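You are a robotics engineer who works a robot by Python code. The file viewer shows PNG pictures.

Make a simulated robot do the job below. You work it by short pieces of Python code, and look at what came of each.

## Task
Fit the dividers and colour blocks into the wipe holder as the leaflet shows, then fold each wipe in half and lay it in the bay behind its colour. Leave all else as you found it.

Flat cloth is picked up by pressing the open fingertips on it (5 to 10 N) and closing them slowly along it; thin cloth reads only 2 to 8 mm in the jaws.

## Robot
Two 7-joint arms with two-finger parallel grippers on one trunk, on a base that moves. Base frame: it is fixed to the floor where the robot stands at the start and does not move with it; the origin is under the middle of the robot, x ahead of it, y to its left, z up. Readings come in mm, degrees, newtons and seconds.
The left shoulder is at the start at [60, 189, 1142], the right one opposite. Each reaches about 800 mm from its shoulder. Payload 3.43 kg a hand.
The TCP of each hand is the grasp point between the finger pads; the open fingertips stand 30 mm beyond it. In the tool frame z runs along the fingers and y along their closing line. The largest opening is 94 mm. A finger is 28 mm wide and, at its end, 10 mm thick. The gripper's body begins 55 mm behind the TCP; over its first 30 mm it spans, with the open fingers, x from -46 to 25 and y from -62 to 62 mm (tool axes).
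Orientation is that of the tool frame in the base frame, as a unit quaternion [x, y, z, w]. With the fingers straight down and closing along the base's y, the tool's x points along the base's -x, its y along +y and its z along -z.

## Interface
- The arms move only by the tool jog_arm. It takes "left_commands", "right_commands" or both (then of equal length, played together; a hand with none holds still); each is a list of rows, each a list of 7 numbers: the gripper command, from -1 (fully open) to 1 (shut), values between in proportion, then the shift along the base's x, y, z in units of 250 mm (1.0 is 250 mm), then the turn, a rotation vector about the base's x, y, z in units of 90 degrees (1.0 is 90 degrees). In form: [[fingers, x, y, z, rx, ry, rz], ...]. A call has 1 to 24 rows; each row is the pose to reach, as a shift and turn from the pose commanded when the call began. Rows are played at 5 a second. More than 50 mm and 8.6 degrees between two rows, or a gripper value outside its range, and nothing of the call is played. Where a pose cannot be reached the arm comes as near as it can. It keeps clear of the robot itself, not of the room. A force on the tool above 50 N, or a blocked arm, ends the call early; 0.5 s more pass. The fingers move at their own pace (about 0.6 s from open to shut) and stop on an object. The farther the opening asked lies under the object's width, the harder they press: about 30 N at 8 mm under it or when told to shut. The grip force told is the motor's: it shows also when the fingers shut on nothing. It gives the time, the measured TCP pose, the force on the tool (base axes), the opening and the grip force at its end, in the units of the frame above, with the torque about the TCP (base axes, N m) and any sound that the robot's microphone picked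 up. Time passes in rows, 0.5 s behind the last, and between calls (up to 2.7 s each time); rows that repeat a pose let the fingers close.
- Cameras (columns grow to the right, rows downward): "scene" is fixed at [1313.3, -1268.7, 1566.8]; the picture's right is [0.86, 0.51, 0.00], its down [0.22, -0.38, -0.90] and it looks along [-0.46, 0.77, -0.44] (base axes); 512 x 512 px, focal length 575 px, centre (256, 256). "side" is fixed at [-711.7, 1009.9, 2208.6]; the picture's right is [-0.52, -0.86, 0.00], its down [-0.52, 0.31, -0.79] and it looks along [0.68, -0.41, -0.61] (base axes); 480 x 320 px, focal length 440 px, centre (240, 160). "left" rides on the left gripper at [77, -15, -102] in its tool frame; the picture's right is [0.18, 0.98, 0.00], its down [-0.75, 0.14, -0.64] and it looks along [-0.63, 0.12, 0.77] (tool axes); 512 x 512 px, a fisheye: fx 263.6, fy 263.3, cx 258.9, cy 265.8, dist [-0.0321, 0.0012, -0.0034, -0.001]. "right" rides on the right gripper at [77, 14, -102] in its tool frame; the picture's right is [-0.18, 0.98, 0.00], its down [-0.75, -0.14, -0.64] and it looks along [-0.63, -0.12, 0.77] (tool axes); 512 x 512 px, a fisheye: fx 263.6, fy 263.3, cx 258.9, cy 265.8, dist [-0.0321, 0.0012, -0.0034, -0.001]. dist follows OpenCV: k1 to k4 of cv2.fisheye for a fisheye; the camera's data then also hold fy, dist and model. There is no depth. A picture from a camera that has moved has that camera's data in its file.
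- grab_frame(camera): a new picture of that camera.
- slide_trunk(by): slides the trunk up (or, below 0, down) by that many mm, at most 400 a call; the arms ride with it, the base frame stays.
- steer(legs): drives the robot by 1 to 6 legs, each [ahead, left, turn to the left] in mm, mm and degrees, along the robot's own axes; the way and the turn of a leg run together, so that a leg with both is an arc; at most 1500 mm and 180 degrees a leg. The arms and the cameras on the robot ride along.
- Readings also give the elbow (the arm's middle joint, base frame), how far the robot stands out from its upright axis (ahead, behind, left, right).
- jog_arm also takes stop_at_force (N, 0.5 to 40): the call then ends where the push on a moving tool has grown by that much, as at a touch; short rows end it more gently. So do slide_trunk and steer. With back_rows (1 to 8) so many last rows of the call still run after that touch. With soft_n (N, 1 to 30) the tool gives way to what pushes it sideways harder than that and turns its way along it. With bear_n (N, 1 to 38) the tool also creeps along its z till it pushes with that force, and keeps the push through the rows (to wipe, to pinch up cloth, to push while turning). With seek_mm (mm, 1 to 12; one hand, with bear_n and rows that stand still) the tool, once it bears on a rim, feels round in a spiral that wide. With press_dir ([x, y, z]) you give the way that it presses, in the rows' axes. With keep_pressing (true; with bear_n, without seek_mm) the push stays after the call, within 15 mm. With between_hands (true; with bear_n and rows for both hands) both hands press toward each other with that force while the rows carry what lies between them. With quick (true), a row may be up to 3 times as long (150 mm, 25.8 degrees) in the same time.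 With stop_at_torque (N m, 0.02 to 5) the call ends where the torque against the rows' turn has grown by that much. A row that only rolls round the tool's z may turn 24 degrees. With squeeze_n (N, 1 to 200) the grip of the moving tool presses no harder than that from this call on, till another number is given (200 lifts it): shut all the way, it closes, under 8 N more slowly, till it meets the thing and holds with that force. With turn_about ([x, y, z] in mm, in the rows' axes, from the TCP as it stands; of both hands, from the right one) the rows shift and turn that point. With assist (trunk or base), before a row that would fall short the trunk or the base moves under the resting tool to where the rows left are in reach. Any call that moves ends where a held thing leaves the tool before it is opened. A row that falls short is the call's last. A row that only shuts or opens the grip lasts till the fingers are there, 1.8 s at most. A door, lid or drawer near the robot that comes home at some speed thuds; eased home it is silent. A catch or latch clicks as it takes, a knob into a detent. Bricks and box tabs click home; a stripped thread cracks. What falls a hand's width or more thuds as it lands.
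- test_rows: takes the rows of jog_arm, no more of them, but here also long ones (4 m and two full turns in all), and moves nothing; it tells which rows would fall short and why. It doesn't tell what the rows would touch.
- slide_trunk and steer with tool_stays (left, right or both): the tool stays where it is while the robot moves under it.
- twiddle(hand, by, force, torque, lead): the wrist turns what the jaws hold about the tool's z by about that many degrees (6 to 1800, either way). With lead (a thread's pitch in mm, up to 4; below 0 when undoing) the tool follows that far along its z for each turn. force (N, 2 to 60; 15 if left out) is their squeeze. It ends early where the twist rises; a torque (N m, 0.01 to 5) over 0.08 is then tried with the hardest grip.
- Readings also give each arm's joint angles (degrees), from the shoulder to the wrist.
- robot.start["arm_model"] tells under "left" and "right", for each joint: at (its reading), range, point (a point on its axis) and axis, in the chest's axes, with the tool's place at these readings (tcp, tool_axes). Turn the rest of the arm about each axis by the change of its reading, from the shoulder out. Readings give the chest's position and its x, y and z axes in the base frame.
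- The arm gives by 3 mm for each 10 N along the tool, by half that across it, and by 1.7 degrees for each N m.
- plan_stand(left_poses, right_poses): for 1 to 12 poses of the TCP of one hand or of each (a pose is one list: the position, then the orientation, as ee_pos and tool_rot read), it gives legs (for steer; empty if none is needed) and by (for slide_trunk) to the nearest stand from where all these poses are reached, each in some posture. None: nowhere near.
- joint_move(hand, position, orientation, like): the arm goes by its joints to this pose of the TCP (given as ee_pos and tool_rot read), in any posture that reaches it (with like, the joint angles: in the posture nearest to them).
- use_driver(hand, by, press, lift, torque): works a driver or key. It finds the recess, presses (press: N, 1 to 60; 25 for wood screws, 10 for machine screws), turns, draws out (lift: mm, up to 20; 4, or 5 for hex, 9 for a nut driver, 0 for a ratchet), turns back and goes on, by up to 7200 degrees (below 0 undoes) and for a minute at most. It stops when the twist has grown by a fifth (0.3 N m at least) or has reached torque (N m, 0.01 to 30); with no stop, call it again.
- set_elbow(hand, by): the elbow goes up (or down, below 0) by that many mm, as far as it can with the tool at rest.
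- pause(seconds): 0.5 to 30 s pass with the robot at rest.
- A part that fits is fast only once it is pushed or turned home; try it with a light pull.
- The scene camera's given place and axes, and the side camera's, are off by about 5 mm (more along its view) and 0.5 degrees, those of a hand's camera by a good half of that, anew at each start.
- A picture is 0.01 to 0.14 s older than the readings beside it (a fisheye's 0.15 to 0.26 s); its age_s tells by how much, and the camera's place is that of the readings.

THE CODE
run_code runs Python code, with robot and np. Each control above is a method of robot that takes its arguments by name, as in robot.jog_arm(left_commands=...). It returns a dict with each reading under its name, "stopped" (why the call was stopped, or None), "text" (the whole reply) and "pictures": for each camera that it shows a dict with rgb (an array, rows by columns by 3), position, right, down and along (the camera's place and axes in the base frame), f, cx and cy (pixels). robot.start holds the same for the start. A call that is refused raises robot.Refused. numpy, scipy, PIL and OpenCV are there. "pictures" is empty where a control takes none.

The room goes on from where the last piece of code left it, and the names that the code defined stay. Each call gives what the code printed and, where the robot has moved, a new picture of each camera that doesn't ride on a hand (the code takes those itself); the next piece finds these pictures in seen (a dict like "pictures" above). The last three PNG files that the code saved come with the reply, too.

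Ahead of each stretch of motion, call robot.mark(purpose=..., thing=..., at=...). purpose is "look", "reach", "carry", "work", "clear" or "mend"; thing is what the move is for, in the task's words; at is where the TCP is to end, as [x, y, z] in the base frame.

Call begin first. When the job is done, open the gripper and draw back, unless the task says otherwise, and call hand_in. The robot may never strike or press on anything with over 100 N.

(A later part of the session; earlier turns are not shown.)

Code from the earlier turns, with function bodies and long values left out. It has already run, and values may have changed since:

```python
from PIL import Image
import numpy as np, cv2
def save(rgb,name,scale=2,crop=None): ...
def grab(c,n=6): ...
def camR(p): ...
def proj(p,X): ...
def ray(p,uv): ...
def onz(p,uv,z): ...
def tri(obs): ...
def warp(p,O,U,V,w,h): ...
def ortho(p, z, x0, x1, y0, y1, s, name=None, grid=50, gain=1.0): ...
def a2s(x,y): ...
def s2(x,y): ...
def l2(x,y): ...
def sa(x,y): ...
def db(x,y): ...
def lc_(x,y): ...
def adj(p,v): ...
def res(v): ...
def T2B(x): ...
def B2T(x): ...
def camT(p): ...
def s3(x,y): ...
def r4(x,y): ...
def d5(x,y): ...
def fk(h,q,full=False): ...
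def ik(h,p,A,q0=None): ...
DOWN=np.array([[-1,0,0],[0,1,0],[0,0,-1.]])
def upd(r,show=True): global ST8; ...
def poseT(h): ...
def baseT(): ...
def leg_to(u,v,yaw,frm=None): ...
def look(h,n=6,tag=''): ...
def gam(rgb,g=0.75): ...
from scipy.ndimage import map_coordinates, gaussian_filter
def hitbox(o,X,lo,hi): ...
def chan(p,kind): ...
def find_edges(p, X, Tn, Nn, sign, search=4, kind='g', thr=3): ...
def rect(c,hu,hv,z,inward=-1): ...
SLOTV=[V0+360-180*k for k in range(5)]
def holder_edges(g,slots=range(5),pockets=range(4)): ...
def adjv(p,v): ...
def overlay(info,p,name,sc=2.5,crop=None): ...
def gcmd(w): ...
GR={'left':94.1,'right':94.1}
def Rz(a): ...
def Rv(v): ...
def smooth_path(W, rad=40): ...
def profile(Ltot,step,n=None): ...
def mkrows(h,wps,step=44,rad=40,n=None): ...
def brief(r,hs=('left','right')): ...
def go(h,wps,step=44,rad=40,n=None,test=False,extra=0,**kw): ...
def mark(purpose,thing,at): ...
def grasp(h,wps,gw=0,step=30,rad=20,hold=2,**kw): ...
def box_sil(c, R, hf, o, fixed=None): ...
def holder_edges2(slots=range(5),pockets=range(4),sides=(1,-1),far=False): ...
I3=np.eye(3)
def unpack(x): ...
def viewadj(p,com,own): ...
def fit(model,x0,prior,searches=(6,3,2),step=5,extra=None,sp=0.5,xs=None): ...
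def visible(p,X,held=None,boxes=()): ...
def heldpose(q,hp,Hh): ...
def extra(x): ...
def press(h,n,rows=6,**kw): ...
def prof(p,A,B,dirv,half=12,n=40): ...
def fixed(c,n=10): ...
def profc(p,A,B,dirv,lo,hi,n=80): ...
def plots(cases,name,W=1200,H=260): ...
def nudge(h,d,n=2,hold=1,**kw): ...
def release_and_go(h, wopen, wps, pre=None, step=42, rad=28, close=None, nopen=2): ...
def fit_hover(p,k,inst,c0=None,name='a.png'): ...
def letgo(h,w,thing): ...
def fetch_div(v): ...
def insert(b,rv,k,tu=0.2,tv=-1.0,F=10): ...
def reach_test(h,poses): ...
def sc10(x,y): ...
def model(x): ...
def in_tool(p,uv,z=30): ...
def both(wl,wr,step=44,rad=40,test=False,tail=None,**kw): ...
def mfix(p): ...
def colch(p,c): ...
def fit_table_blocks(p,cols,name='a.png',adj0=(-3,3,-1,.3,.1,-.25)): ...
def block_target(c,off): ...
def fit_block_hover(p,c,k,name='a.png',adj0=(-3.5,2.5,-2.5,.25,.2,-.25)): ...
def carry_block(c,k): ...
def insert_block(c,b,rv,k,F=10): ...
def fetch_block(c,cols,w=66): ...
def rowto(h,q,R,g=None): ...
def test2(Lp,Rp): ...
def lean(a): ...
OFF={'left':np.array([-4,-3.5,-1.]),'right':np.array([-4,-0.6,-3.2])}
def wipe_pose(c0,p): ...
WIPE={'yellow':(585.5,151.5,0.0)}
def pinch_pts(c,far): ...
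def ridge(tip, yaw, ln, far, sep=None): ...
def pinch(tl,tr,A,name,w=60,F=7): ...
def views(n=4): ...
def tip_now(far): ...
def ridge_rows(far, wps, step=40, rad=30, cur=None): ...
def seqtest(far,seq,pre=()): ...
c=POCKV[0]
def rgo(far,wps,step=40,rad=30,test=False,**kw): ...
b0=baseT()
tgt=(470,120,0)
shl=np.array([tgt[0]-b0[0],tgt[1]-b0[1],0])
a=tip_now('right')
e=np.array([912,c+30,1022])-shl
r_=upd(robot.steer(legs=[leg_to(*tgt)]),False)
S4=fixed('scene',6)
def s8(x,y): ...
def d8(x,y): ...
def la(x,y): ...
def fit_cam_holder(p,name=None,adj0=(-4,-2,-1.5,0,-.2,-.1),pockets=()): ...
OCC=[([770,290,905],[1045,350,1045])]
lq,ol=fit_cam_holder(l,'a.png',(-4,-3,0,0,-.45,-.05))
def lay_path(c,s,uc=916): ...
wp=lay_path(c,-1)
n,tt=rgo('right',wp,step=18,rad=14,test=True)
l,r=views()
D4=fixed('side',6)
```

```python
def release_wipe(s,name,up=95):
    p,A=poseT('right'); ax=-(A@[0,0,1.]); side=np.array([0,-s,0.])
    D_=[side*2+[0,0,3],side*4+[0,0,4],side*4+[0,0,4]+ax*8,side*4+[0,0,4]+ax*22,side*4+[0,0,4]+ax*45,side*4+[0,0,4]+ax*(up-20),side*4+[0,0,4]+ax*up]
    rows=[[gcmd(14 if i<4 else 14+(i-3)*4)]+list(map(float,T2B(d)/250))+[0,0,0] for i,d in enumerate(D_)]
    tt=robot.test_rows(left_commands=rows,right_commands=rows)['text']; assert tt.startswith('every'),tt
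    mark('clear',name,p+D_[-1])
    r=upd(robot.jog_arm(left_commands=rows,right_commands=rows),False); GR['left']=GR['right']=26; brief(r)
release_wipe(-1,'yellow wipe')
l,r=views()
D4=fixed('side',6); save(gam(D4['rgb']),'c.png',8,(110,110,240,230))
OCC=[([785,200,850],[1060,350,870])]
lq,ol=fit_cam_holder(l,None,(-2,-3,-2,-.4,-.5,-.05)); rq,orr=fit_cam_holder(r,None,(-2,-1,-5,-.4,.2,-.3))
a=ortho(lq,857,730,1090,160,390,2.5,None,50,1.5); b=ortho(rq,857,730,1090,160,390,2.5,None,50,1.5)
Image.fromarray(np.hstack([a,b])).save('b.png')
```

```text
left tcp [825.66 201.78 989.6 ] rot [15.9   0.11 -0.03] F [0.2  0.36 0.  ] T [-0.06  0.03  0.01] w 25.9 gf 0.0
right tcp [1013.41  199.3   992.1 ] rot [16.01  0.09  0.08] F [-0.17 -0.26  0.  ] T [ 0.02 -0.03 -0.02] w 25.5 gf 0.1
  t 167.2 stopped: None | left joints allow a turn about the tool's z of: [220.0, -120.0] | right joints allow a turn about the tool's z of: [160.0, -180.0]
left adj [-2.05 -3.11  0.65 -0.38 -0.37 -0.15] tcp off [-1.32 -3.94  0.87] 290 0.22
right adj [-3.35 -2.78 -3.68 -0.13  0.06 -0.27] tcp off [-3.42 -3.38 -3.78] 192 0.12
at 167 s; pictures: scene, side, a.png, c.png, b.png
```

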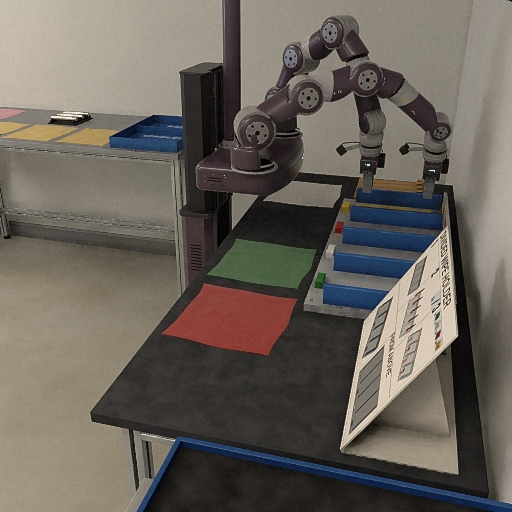

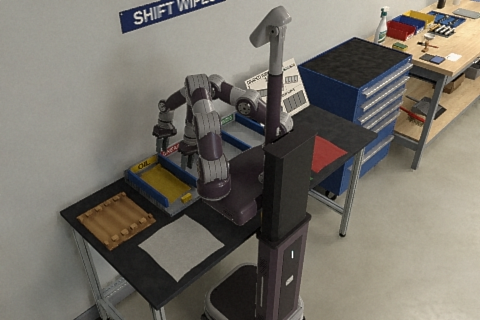

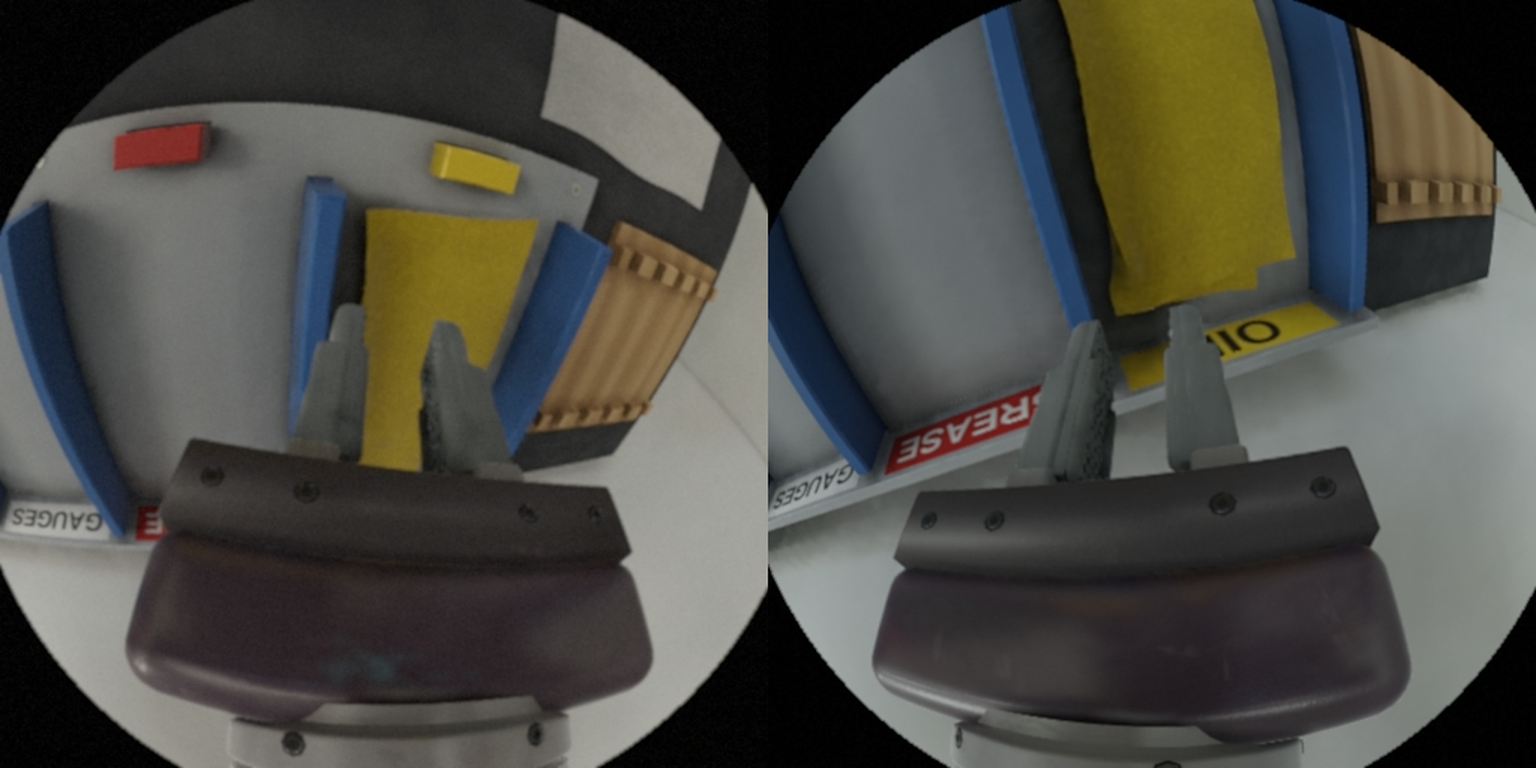

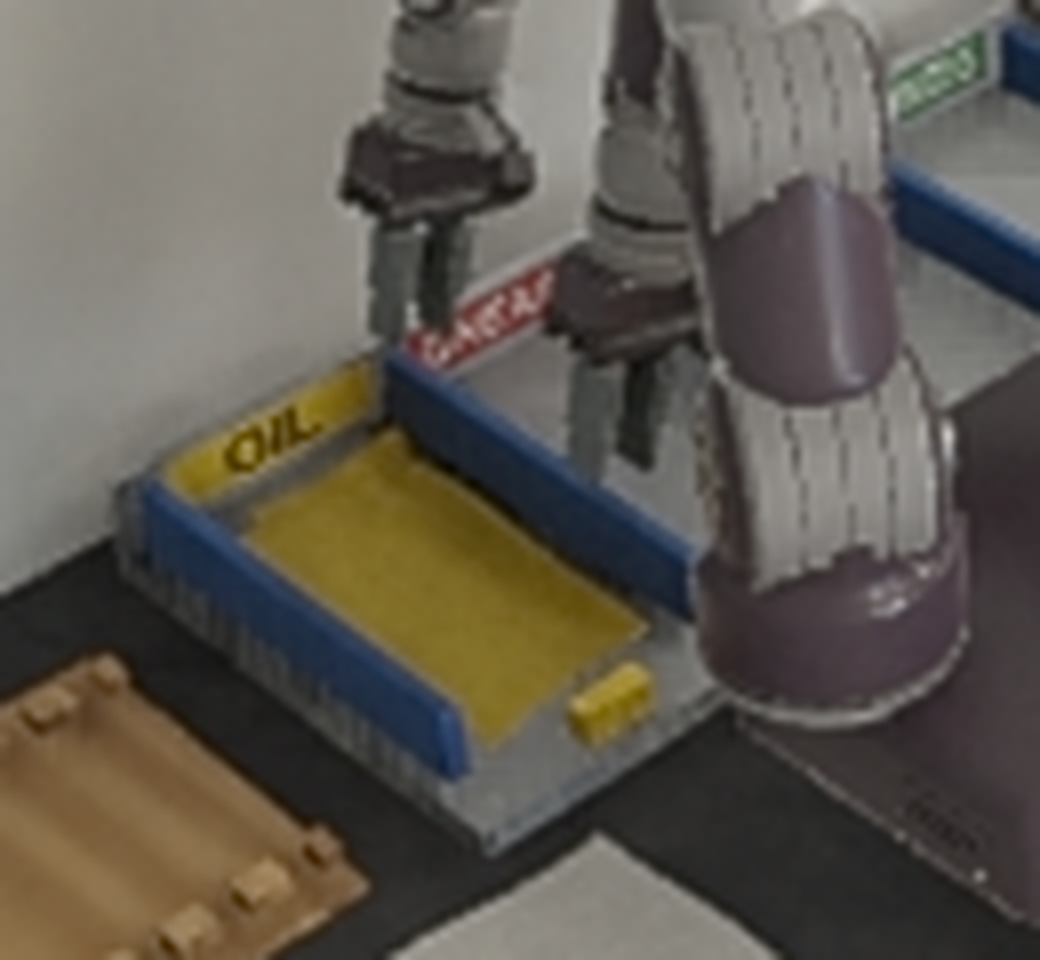

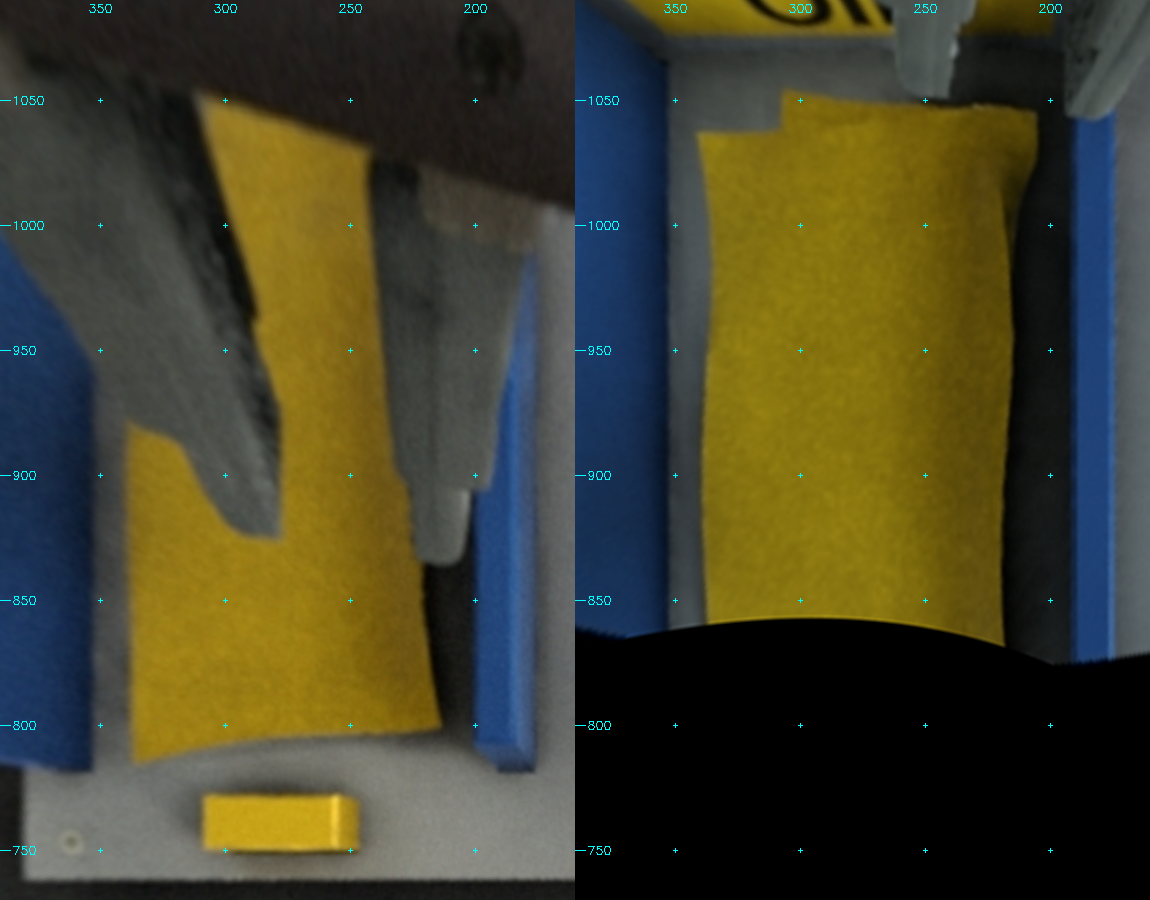

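```python
l=mfix(look('left',12)); r=mfix(look('right',12))
im=np.clip(r['rgb']*2.0,0,255); save(im,'a.png',6,(180,60,380,240))
im=np.clip(l['rgb']*1.7,0,255); save(im,'b.png',6,(200,110,390,320))
D4=fixed('side',16); save(np.clip(D4['rgb']*1.6,0,255),'c.png',16,(130,152,200,212))
```

```text
at 167 s; pictures: a.png, b.png, c.png
```

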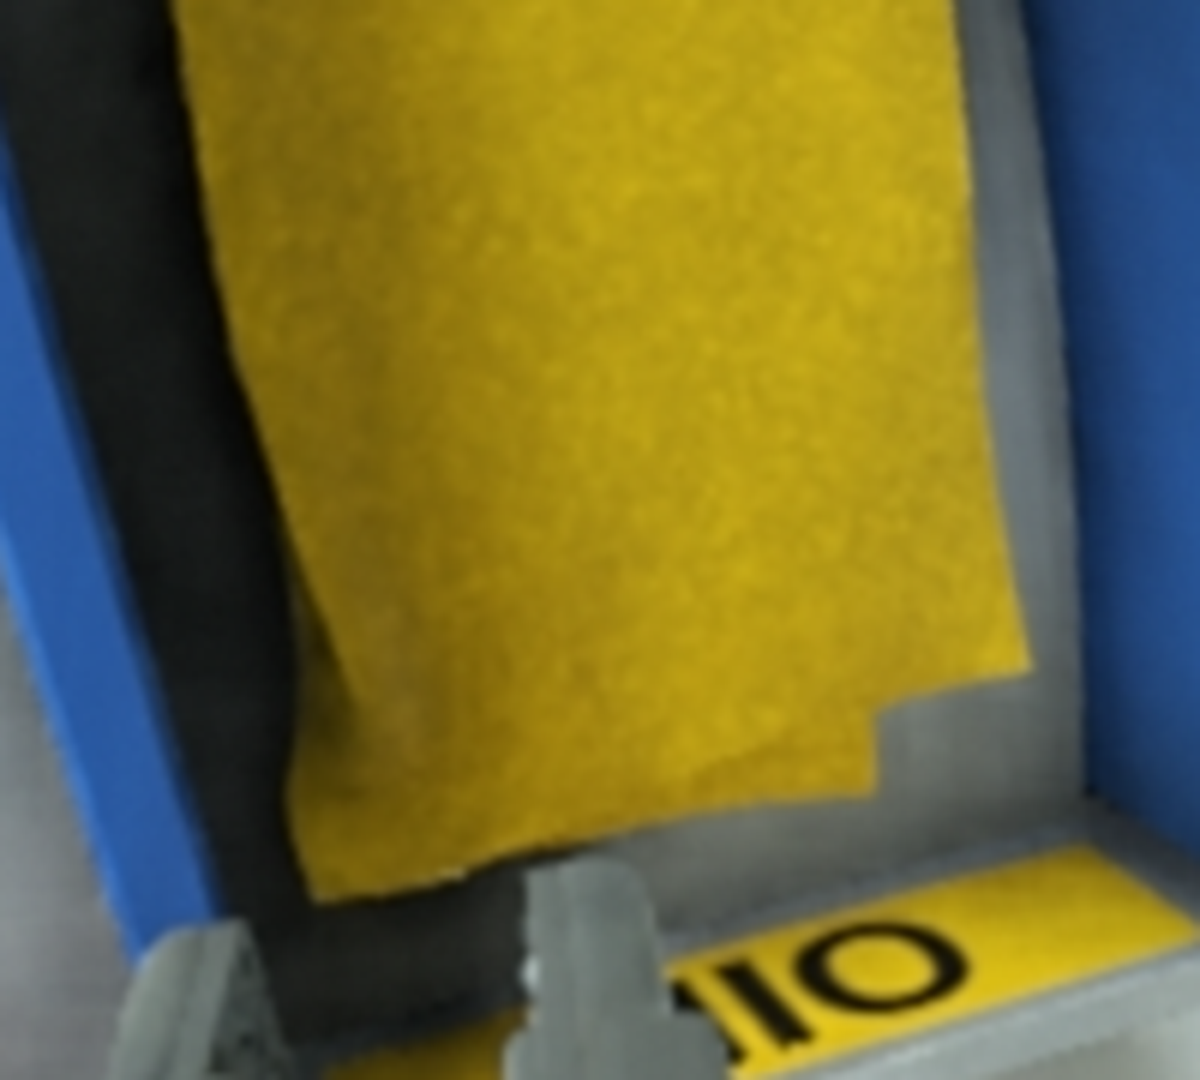

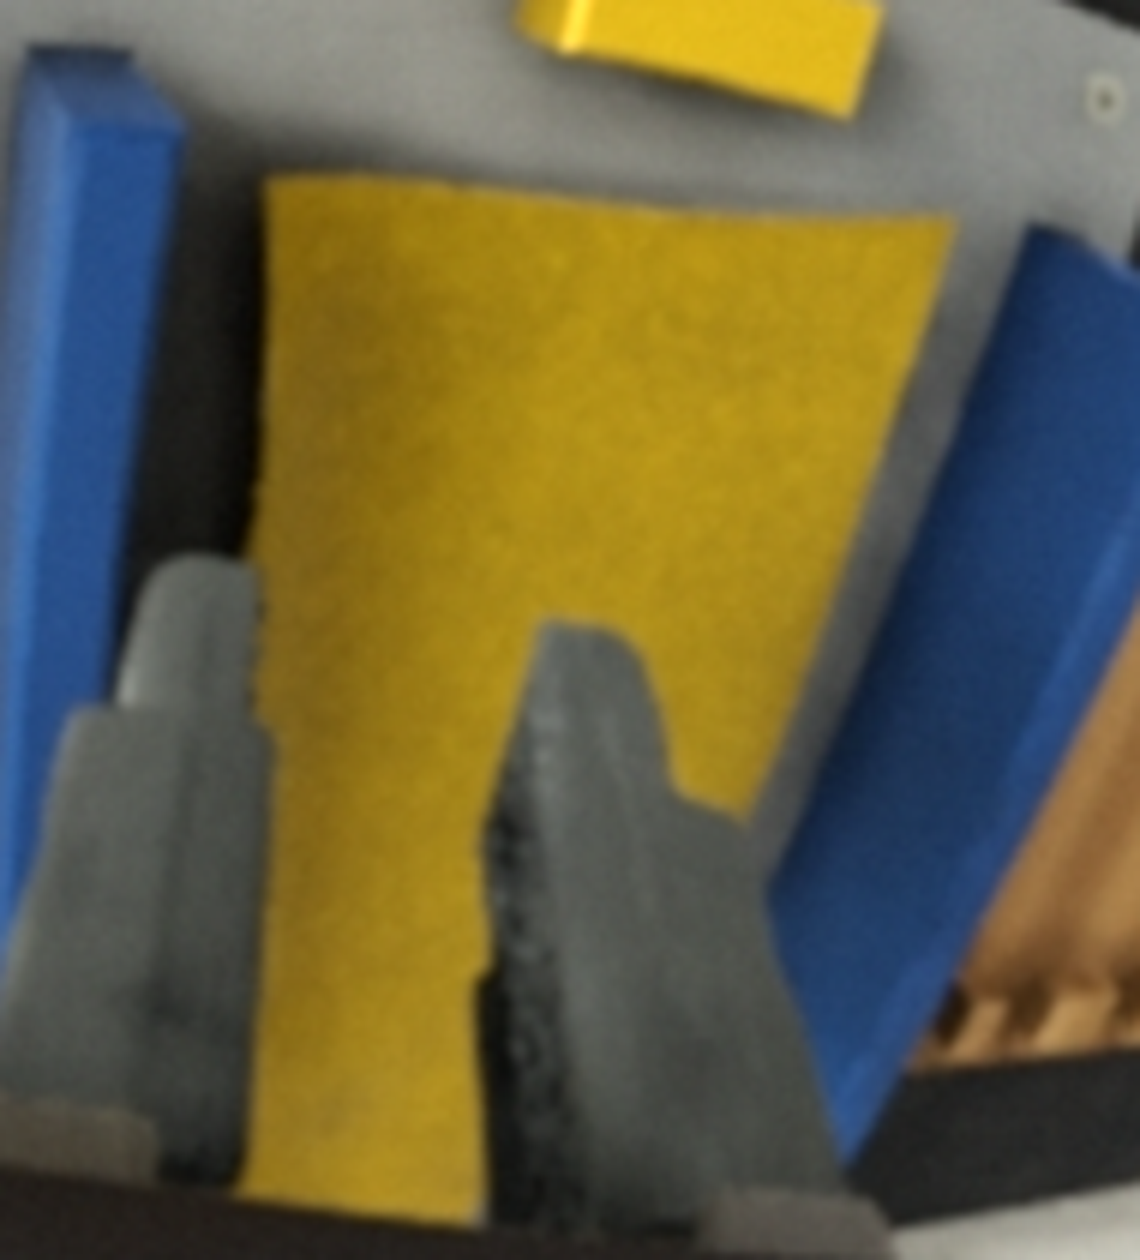

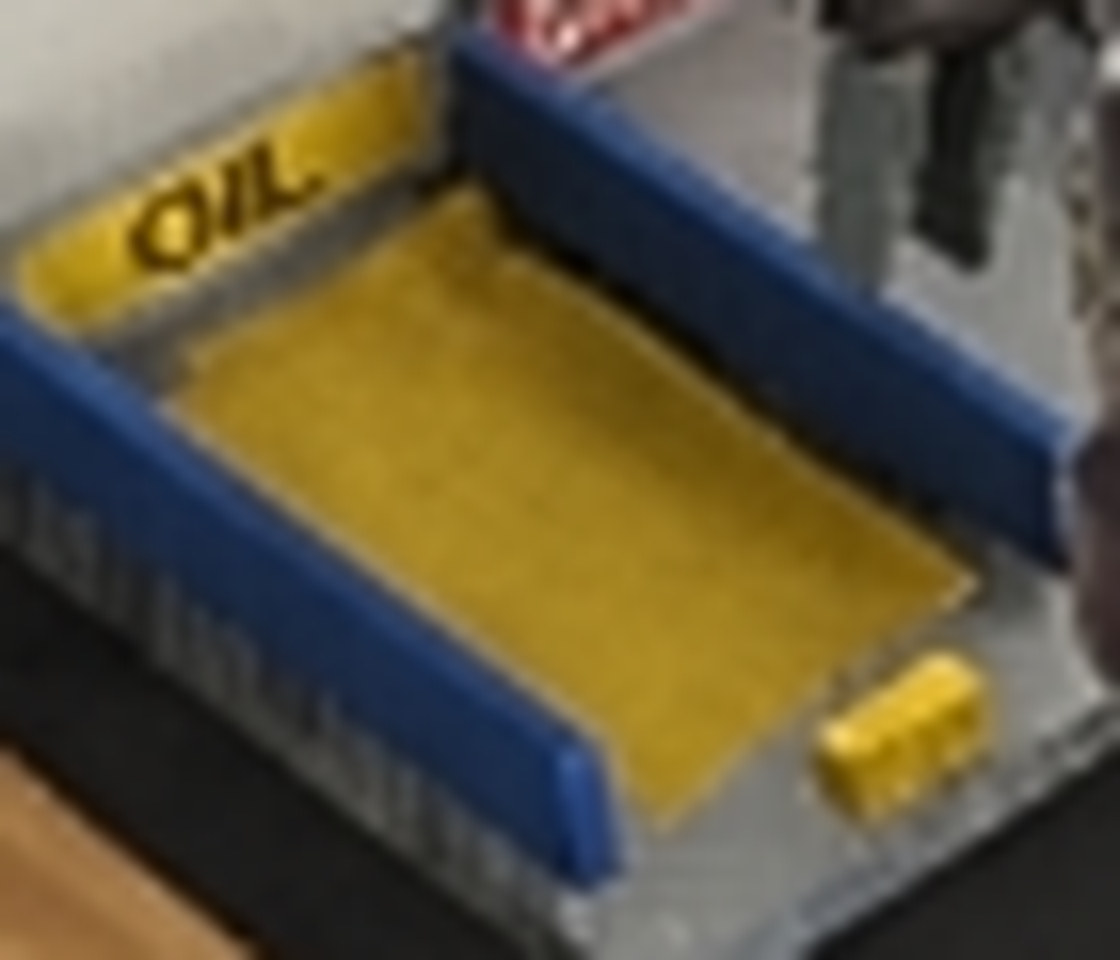

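```python
lq,ol=fit_cam_holder(l,None,(-2,-3,0,-.4,-.4,-.1)); rq,orr=fit_cam_holder(r,None,(-3,-2,-4,-.2,.1,-.3))
lb=lambda x,y:(200+x/6-.5,110+y/6-.5); ra=lambda x,y:(180+x/6-.5,60+y/6-.5); dc=lambda x,y:(130+x/16-.5,152+y/16-.5)
print('near fold end',tri([(lq,lb(265,178)),(D4,dc(975,580))]))
print('near top corner',tri([(lq,lb(955,215)),(D4,dc(668,830))]))
print('far fold end',tri([(rq,ra(315,903)),(D4,dc(470,188))]))
print('far lower corner',tri([(rq,ra(876,795)),(D4,dc(178,362))]))
print('far top corner',onz(rq,ra(1032,668),856),'lower',onz(rq,ra(876,795),855.5))
# fold line height along the length: side-camera silhouette against the right camera's
for q in [(540,258),(620,305),(700,372),(800,447),(900,522)]:
    best=None
    for z in np.arange(854,890,.5):
        X=onz(D4,dc(*q),z); cam=rq if X[0]>850 else lq; uv=proj(cam,X)
        px=map_coordinates((cam['rgb'][...,0]-cam['rgb'][...,2]),[[uv[1]],[uv[0]]],order=1)[0]
        if px>25 and best is None: best=X
    print(best)
```

```text
left adj [-1.66 -2.23  1.06 -0.54 -0.29 -0.13] tcp off [-1.09 -3.29  1.04] 286 0.19
right adj [-3.46 -2.85 -3.73 -0.11  0.02 -0.29] tcp off [-3.46 -3.43 -3.77] 181 0.12
near fold end (array([799.48, 213.64, 860.99]), [1.5, 0.3])
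near top corner (array([785.74, 338.88, 855.18]), [1.4, 0.4])
far fold end (array([1042.16,  206.46,  868.12]), [2.7, 0.5])
far lower corner (array([1057.76,  309.86,  851.69]), [0.3, 0.1])
far top corner [1037.31  342.2   856.  ] lower [1055.44  307.72  855.5 ]
[998.55 216.13 871.5 ]
[962.75 213.84 872.  ]
[923.77 215.09 869.  ]
[874.14 217.69 870.5 ]
[830.54 216.72 867.  ]
at 167 s; pictures: none, as the robot has not moved
```

```python
offr=np.array([-3.3,-3.2,-5.])
Ad=Rv([0,-4,0])@lean(-18)
td=np.array([1010,257,865.])-Ad@[0,0,30]-offr
wl=[([785,290,1005],lean(-5),40)]
wr=[(td+[0,-8,50],Ad,0),(td,Ad,0)]
print(both(wl,wr,step=34,rad=25,test=True))
print(test2([wl[0][:2]]*4,[wr[0][:2],wr[1][:2],(td+[0,0,-10],Ad),(td+[0,-22,-10],Ad)]))
```

```text
(5, 'every row is in reach')
every row is in reach
at 167 s; pictures: scene, side
```

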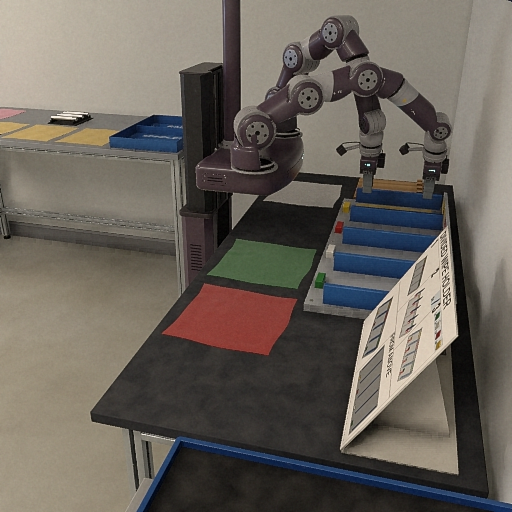

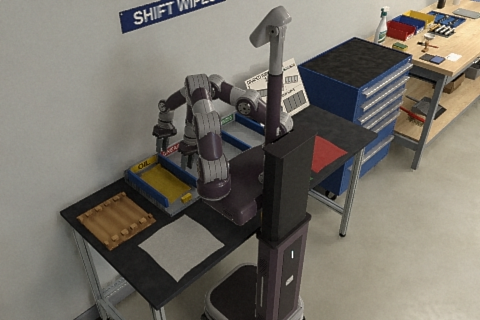

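```python
mark('mend','yellow wipe',td+[0,-20,-7])
both(wl,wr,step=34,rad=25)
rows=[[1,0,0,0,0,0,0]]*3+[[1]+list(map(float,T2B([0,-d,0])/250))+[0,0,0] for d in (3,7,11,15,18,20)]
r_=upd(robot.jog_arm(right_commands=rows,bear_n=3,press_dir=[0,0,-1]),False); brief(r_,('right',))
l,r=views(6)
OCC=[([785,200,850],[1060,350,870])]
lq,ol=fit_cam_holder(l,None,(-2,-3,0,-.4,-.4,-.1)); rq,orr=fit_cam_holder(r,None,(-3,-2,-4,-.2,.1,-.3))
a=ortho(lq,856,730,1090,160,390,2.5,None,50,1.5); b=ortho(rq,856,730,1090,160,390,2.5,None,50,1.5)
Image.fromarray(np.hstack([a,b])).save('b.png')
```

```text
left tcp [ 785.03  290.1  1005.9 ] rot [ 5.28 -0.35 -0.04] F [0.32 0.02 0.2 ] T [-0.01  0.04  0.01] w 38.5 gf 0.2
right tcp [1010.26  251.29  899.3 ] rot [18.17 -4.02  0.73] F [-0.1  -0.39  0.3 ] T [ 0.04 -0.02  0.  ] w 0.0 gf 20.7
  t 168.9 stopped: None | left joints allow a turn about the tool's z of: [200.0, -150.0] | right joints allow a turn about the tool's z of: [160.0, -180.0]
right tcp [1010.39  231.27  895.2 ] rot [18.17 -4.02  0.73] F [0.15 0.17 2.5 ] T [0.08 0.06 0.  ] w 0.0 gf 21.0
  t 171.0 stopped: None | right joints allow a turn about the tool's z of: [160.0, -180.0]
left adj [-1.21 -2.71  1.11  0.2  -0.4  -0.15] tcp off [-0.45 -2.57  1.76] 315 0.22
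right adj [-3.4  -2.36 -4.64  0.16  0.08 -0.19] tcp off [-3.5  -2.38 -4.73] 83 0.12
at 171 s; pictures: scene, side, a.png, b.png
```

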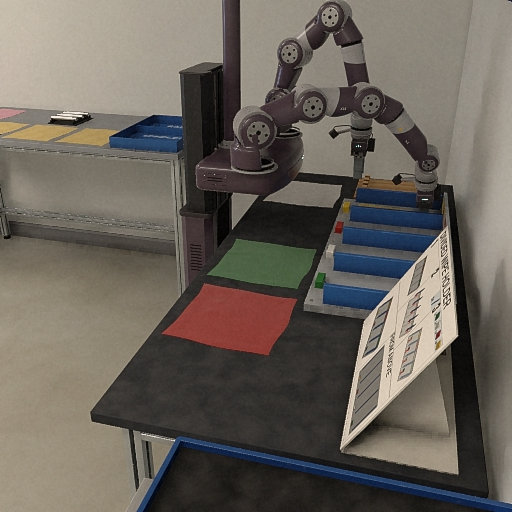

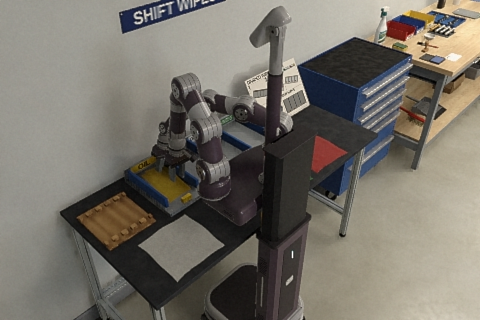

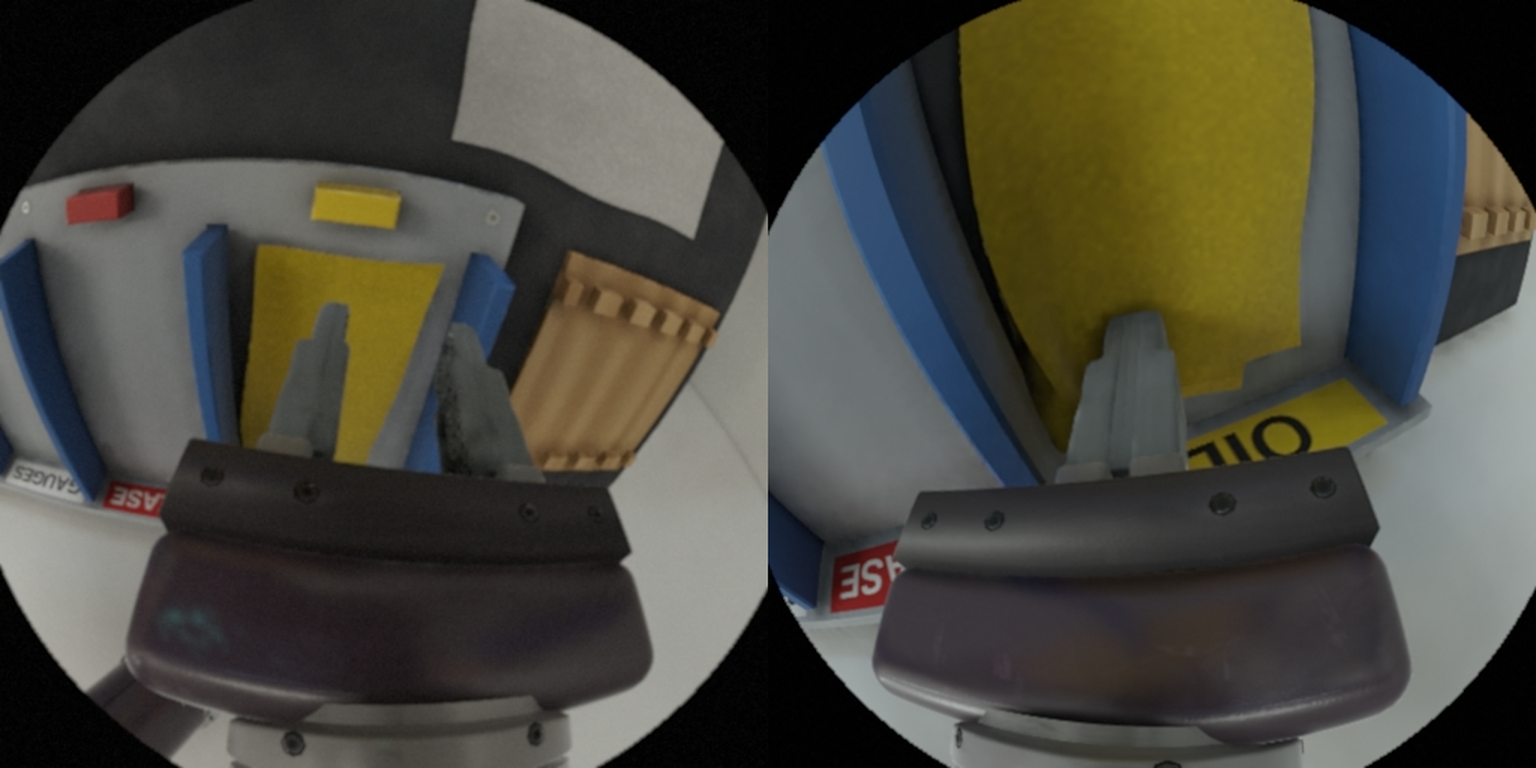

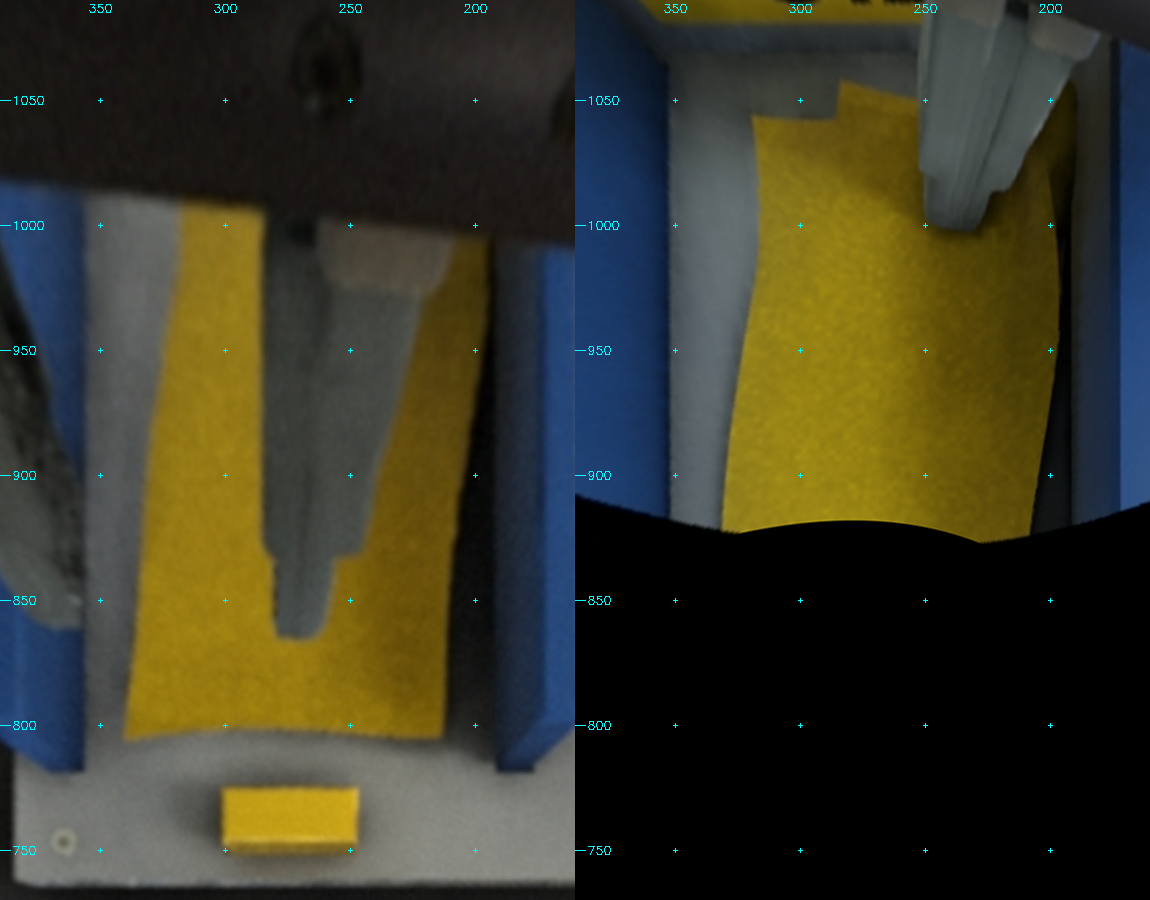

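```python
mark('mend','yellow wipe',poseT('right')[0]+[0,18,0])
rows=[[1]+list(map(float,T2B([0,d,0])/250))+[0,0,0] for d in (2,6,10,14,17,18)]
r_=upd(robot.jog_arm(right_commands=rows,bear_n=3,press_dir=[0,0,-1]),False); brief(r_,('right',))
WIPE.update(white=(585.5,453.8,-0.4),green=(586,-148,-2.6),red=(585.5,-447,-3.6))
SEP=188; WO=44
def approach_wipe(cn,far,pre_l=(),pre_r=(),test=False):
    s=1 if far=='left' else -1
    PP,Ap=pinch_pts(cn,far); b0=baseT(); tgt=(195,WIPE[cn][1]+s*94,0); sh=np.array([tgt[0]-b0[0],tgt[1]-b0[1],0])
    hl=PP['left']-sh; hl[2]=965; hr=PP['right']-sh; hr[2]=965
    wl=list(pre_l)+[(hl,Ap,WO)]; wr=list(pre_r)+[(hr,Ap,WO)]
    n,tt=both(wl,wr,step=40,rad=40,test=True); print(n,tt,tgt)
    if test or not tt.startswith('every'): return None
    mark('reach',cn+' wipe',PP[far]); both(wl,wr,step=40,rad=40); return tgt
pr,Ar=poseT('right')
tgt=approach_wipe('white','right',pre_l=[([775,270,1000],DOWN,WO)],pre_r=[(pr+[0,-4,75],Ar,10)])
l,r=views(6)
lq,ol=fit_cam_holder(l,None,(-2,-3,0,-.2,-.4,-.1)); rq,orr=fit_cam_holder(r,None,(-3,-2,-4,-.2,.1,-.3))
a=ortho(lq,856,730,1090,160,390,2.5,None,50,1.5); b=ortho(rq,856,730,1090,160,390,2.5,None,50,1.5)
Image.fromarray(np.hstack([a,b])).save('b.png')
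```

```text
right tcp [1010.55  248.52  895.4 ] rot [18.04 -4.    0.71] F [-0.23 -0.87  3.5 ] T [-0.    0.06  0.  ] w 0.0 gf 20.6
  t 172.6 stopped: None | right joints allow a turn about the tool's z of: [160.0, -180.0]
6 every row is in reach (195, 359.8, 0)
left tcp [766.94 222.59 964.  ] rot [-0.08  0.24  0.06] F [0.08 0.29 0.3 ] T [-0.04  0.01  0.02] w 43.4 gf 0.0
right tcp [954.98 218.06 964.2 ] rot [ 0.2  -0.26 -0.64] F [ 0.07 -0.12  0.  ] T [ 0.    0.01 -0.01] w 44.1 gf 0.1
  t 174.2 stopped: None | left joints allow a turn about the tool's z of: [190.0, -150.0] | right joints allow a turn about the tool's z of: [130.0, -200.0]
left adj [-0.12 -3.1   0.49 -0.03 -0.02 -0.13] tcp off [-0.05 -3.33  0.51] 321 0.18
right adj [-2.59 -3.16 -3.15  0.33  0.05 -0.03] tcp off [-2.69 -2.64 -3.34] 224 0.18
at 174 s; pictures: scene, side, a.png, b.png
```

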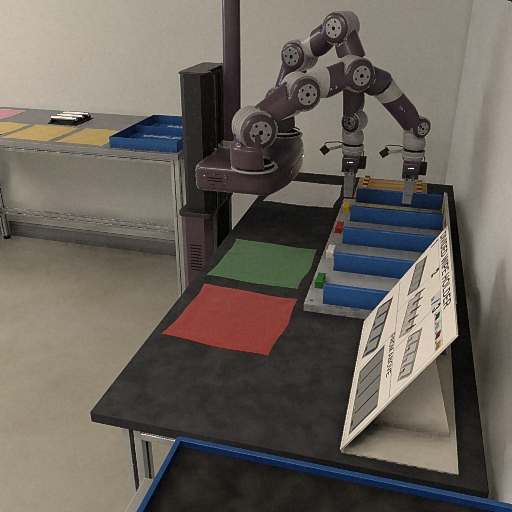

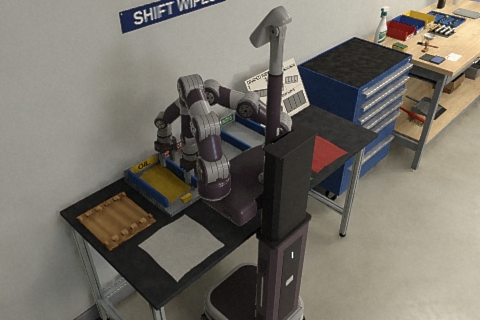

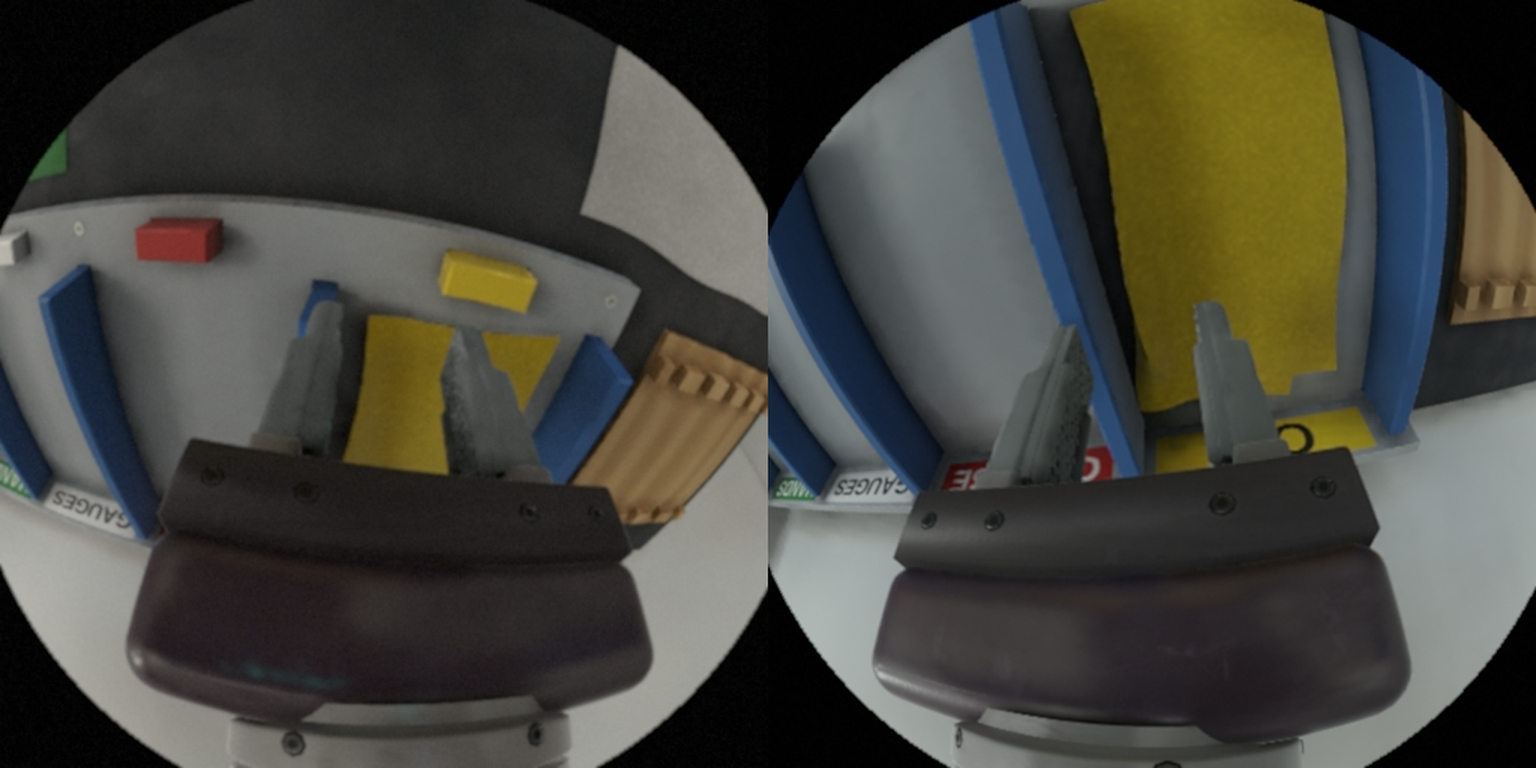

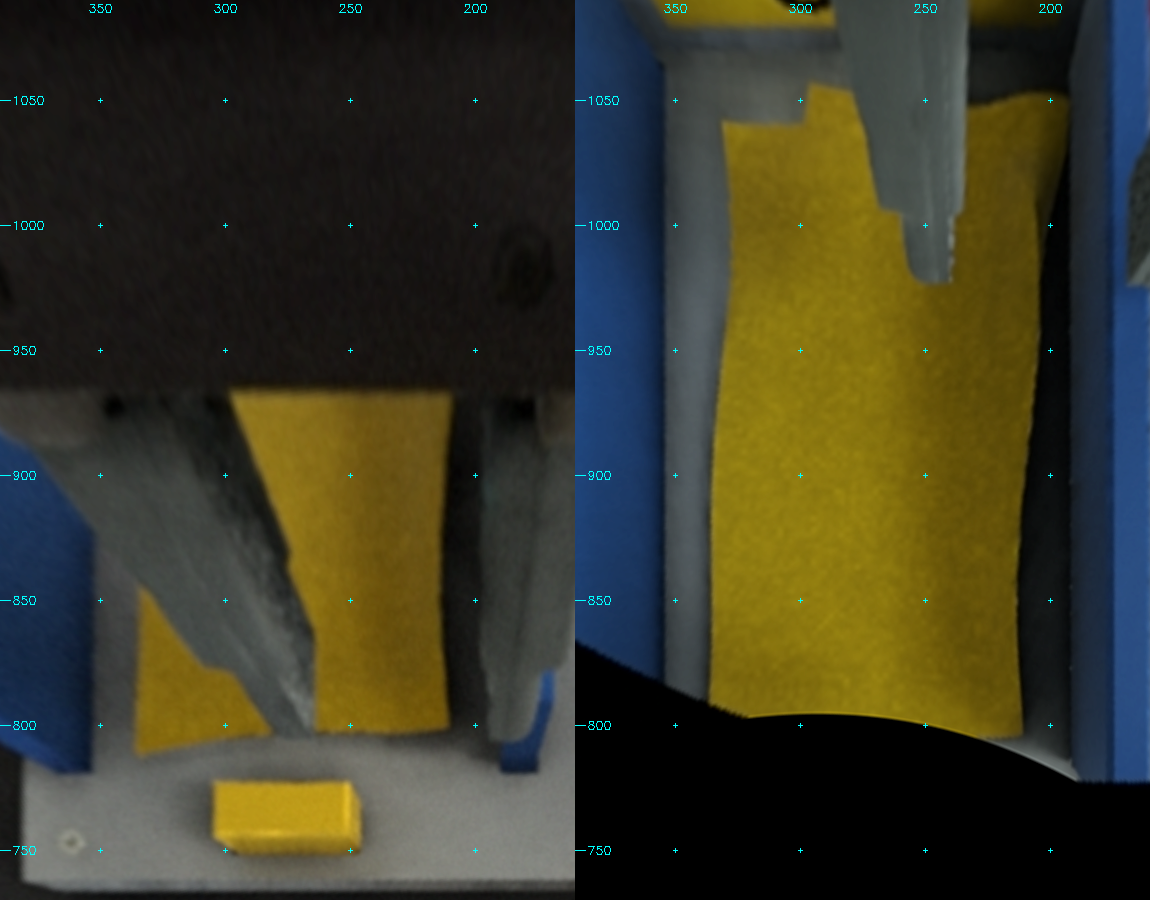

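```python
def measure_wipe(cn,far,name='b.png'):
    l,r=views(6); cams={'left':l,'right':r}; u0,v0,a=WIPE[cn]; out={}; ims=[]
    for h in ('left','right'):
        q=adjv(cams[h],[0,0,OFF[h][2],0,-.4 if h=='left' else .1,0]); colch(q,cn); isfar=(h==far); sg=1 if isfar else -1
        R_=Rz(a); c0=np.array([u0,v0,837.5]); d=R_[:,0]; e=R_[:,1]; res=[]
        for s in (1,-1):
            X=c0+d*(sg*np.linspace(60,115,24))[:,None]+e*s*125; ok=visible(q,X)
            uv,n,k=find_edges(q,X[ok],np.tile(d,(ok.sum(),1)),np.tile(e*s,(ok.sum(),1)),-1,14,cn)
            res.append(np.median((onz(q,uv[k],837.5)-c0)@e))
        X=c0+d*sg*125+e*np.linspace(-110,110,60)[:,None]; ok=visible(q,X)
        uv,n,k=find_edges(q,X[ok],np.tile(e,(ok.sum(),1)),np.tile(d*sg,(ok.sum(),1)),-1,14,cn)
        end=np.mean((onz(q,uv[k],837.5)-c0)@d)
        t=c0+e*np.mean(res)+d*(end-sg*(125-SEP/2)); out[h]=t; print(h,'sides',np.round(res,1),'end',round(end,1),'pinch',t[:2])
        ims.append(ortho(q,837.5,430,760,v0-160,v0+160,2.2,None,50,1.3))
    Image.fromarray(np.hstack(ims)).save(name); return out
mark('reach','white wipe',pinch_pts('white','right')[0]['right'])
r_=upd(robot.steer(legs=[leg_to(*tgt)]),False); brief(r_); print(baseT())
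M=measure_wipe('white','right')
```

```text
left tcp [499.06 458.04 964.3 ] rot [-0.2   0.26 -0.86] F [0.08 0.29 0.4 ] T [-0.03  0.01  0.  ] w 43.4 gf 0.1
right tcp [686.33 451.45 964.5 ] rot [-0.26 -0.2  -1.33] F [0.  0.  0.1] T [0.   0.01 0.  ] w 44.1 gf 0.0
  t 176.9 stopped: None | 
[195.96 362.74  -0.2 ]
left sides [ 126.5 -119.4] end -125.2 pinch [491.29 458.05]
right sides [ 123.2 -122.4] end 126.8 pinch [681.26 453.49]
at 177 s; pictures: scene, side, a.png, b.png
```

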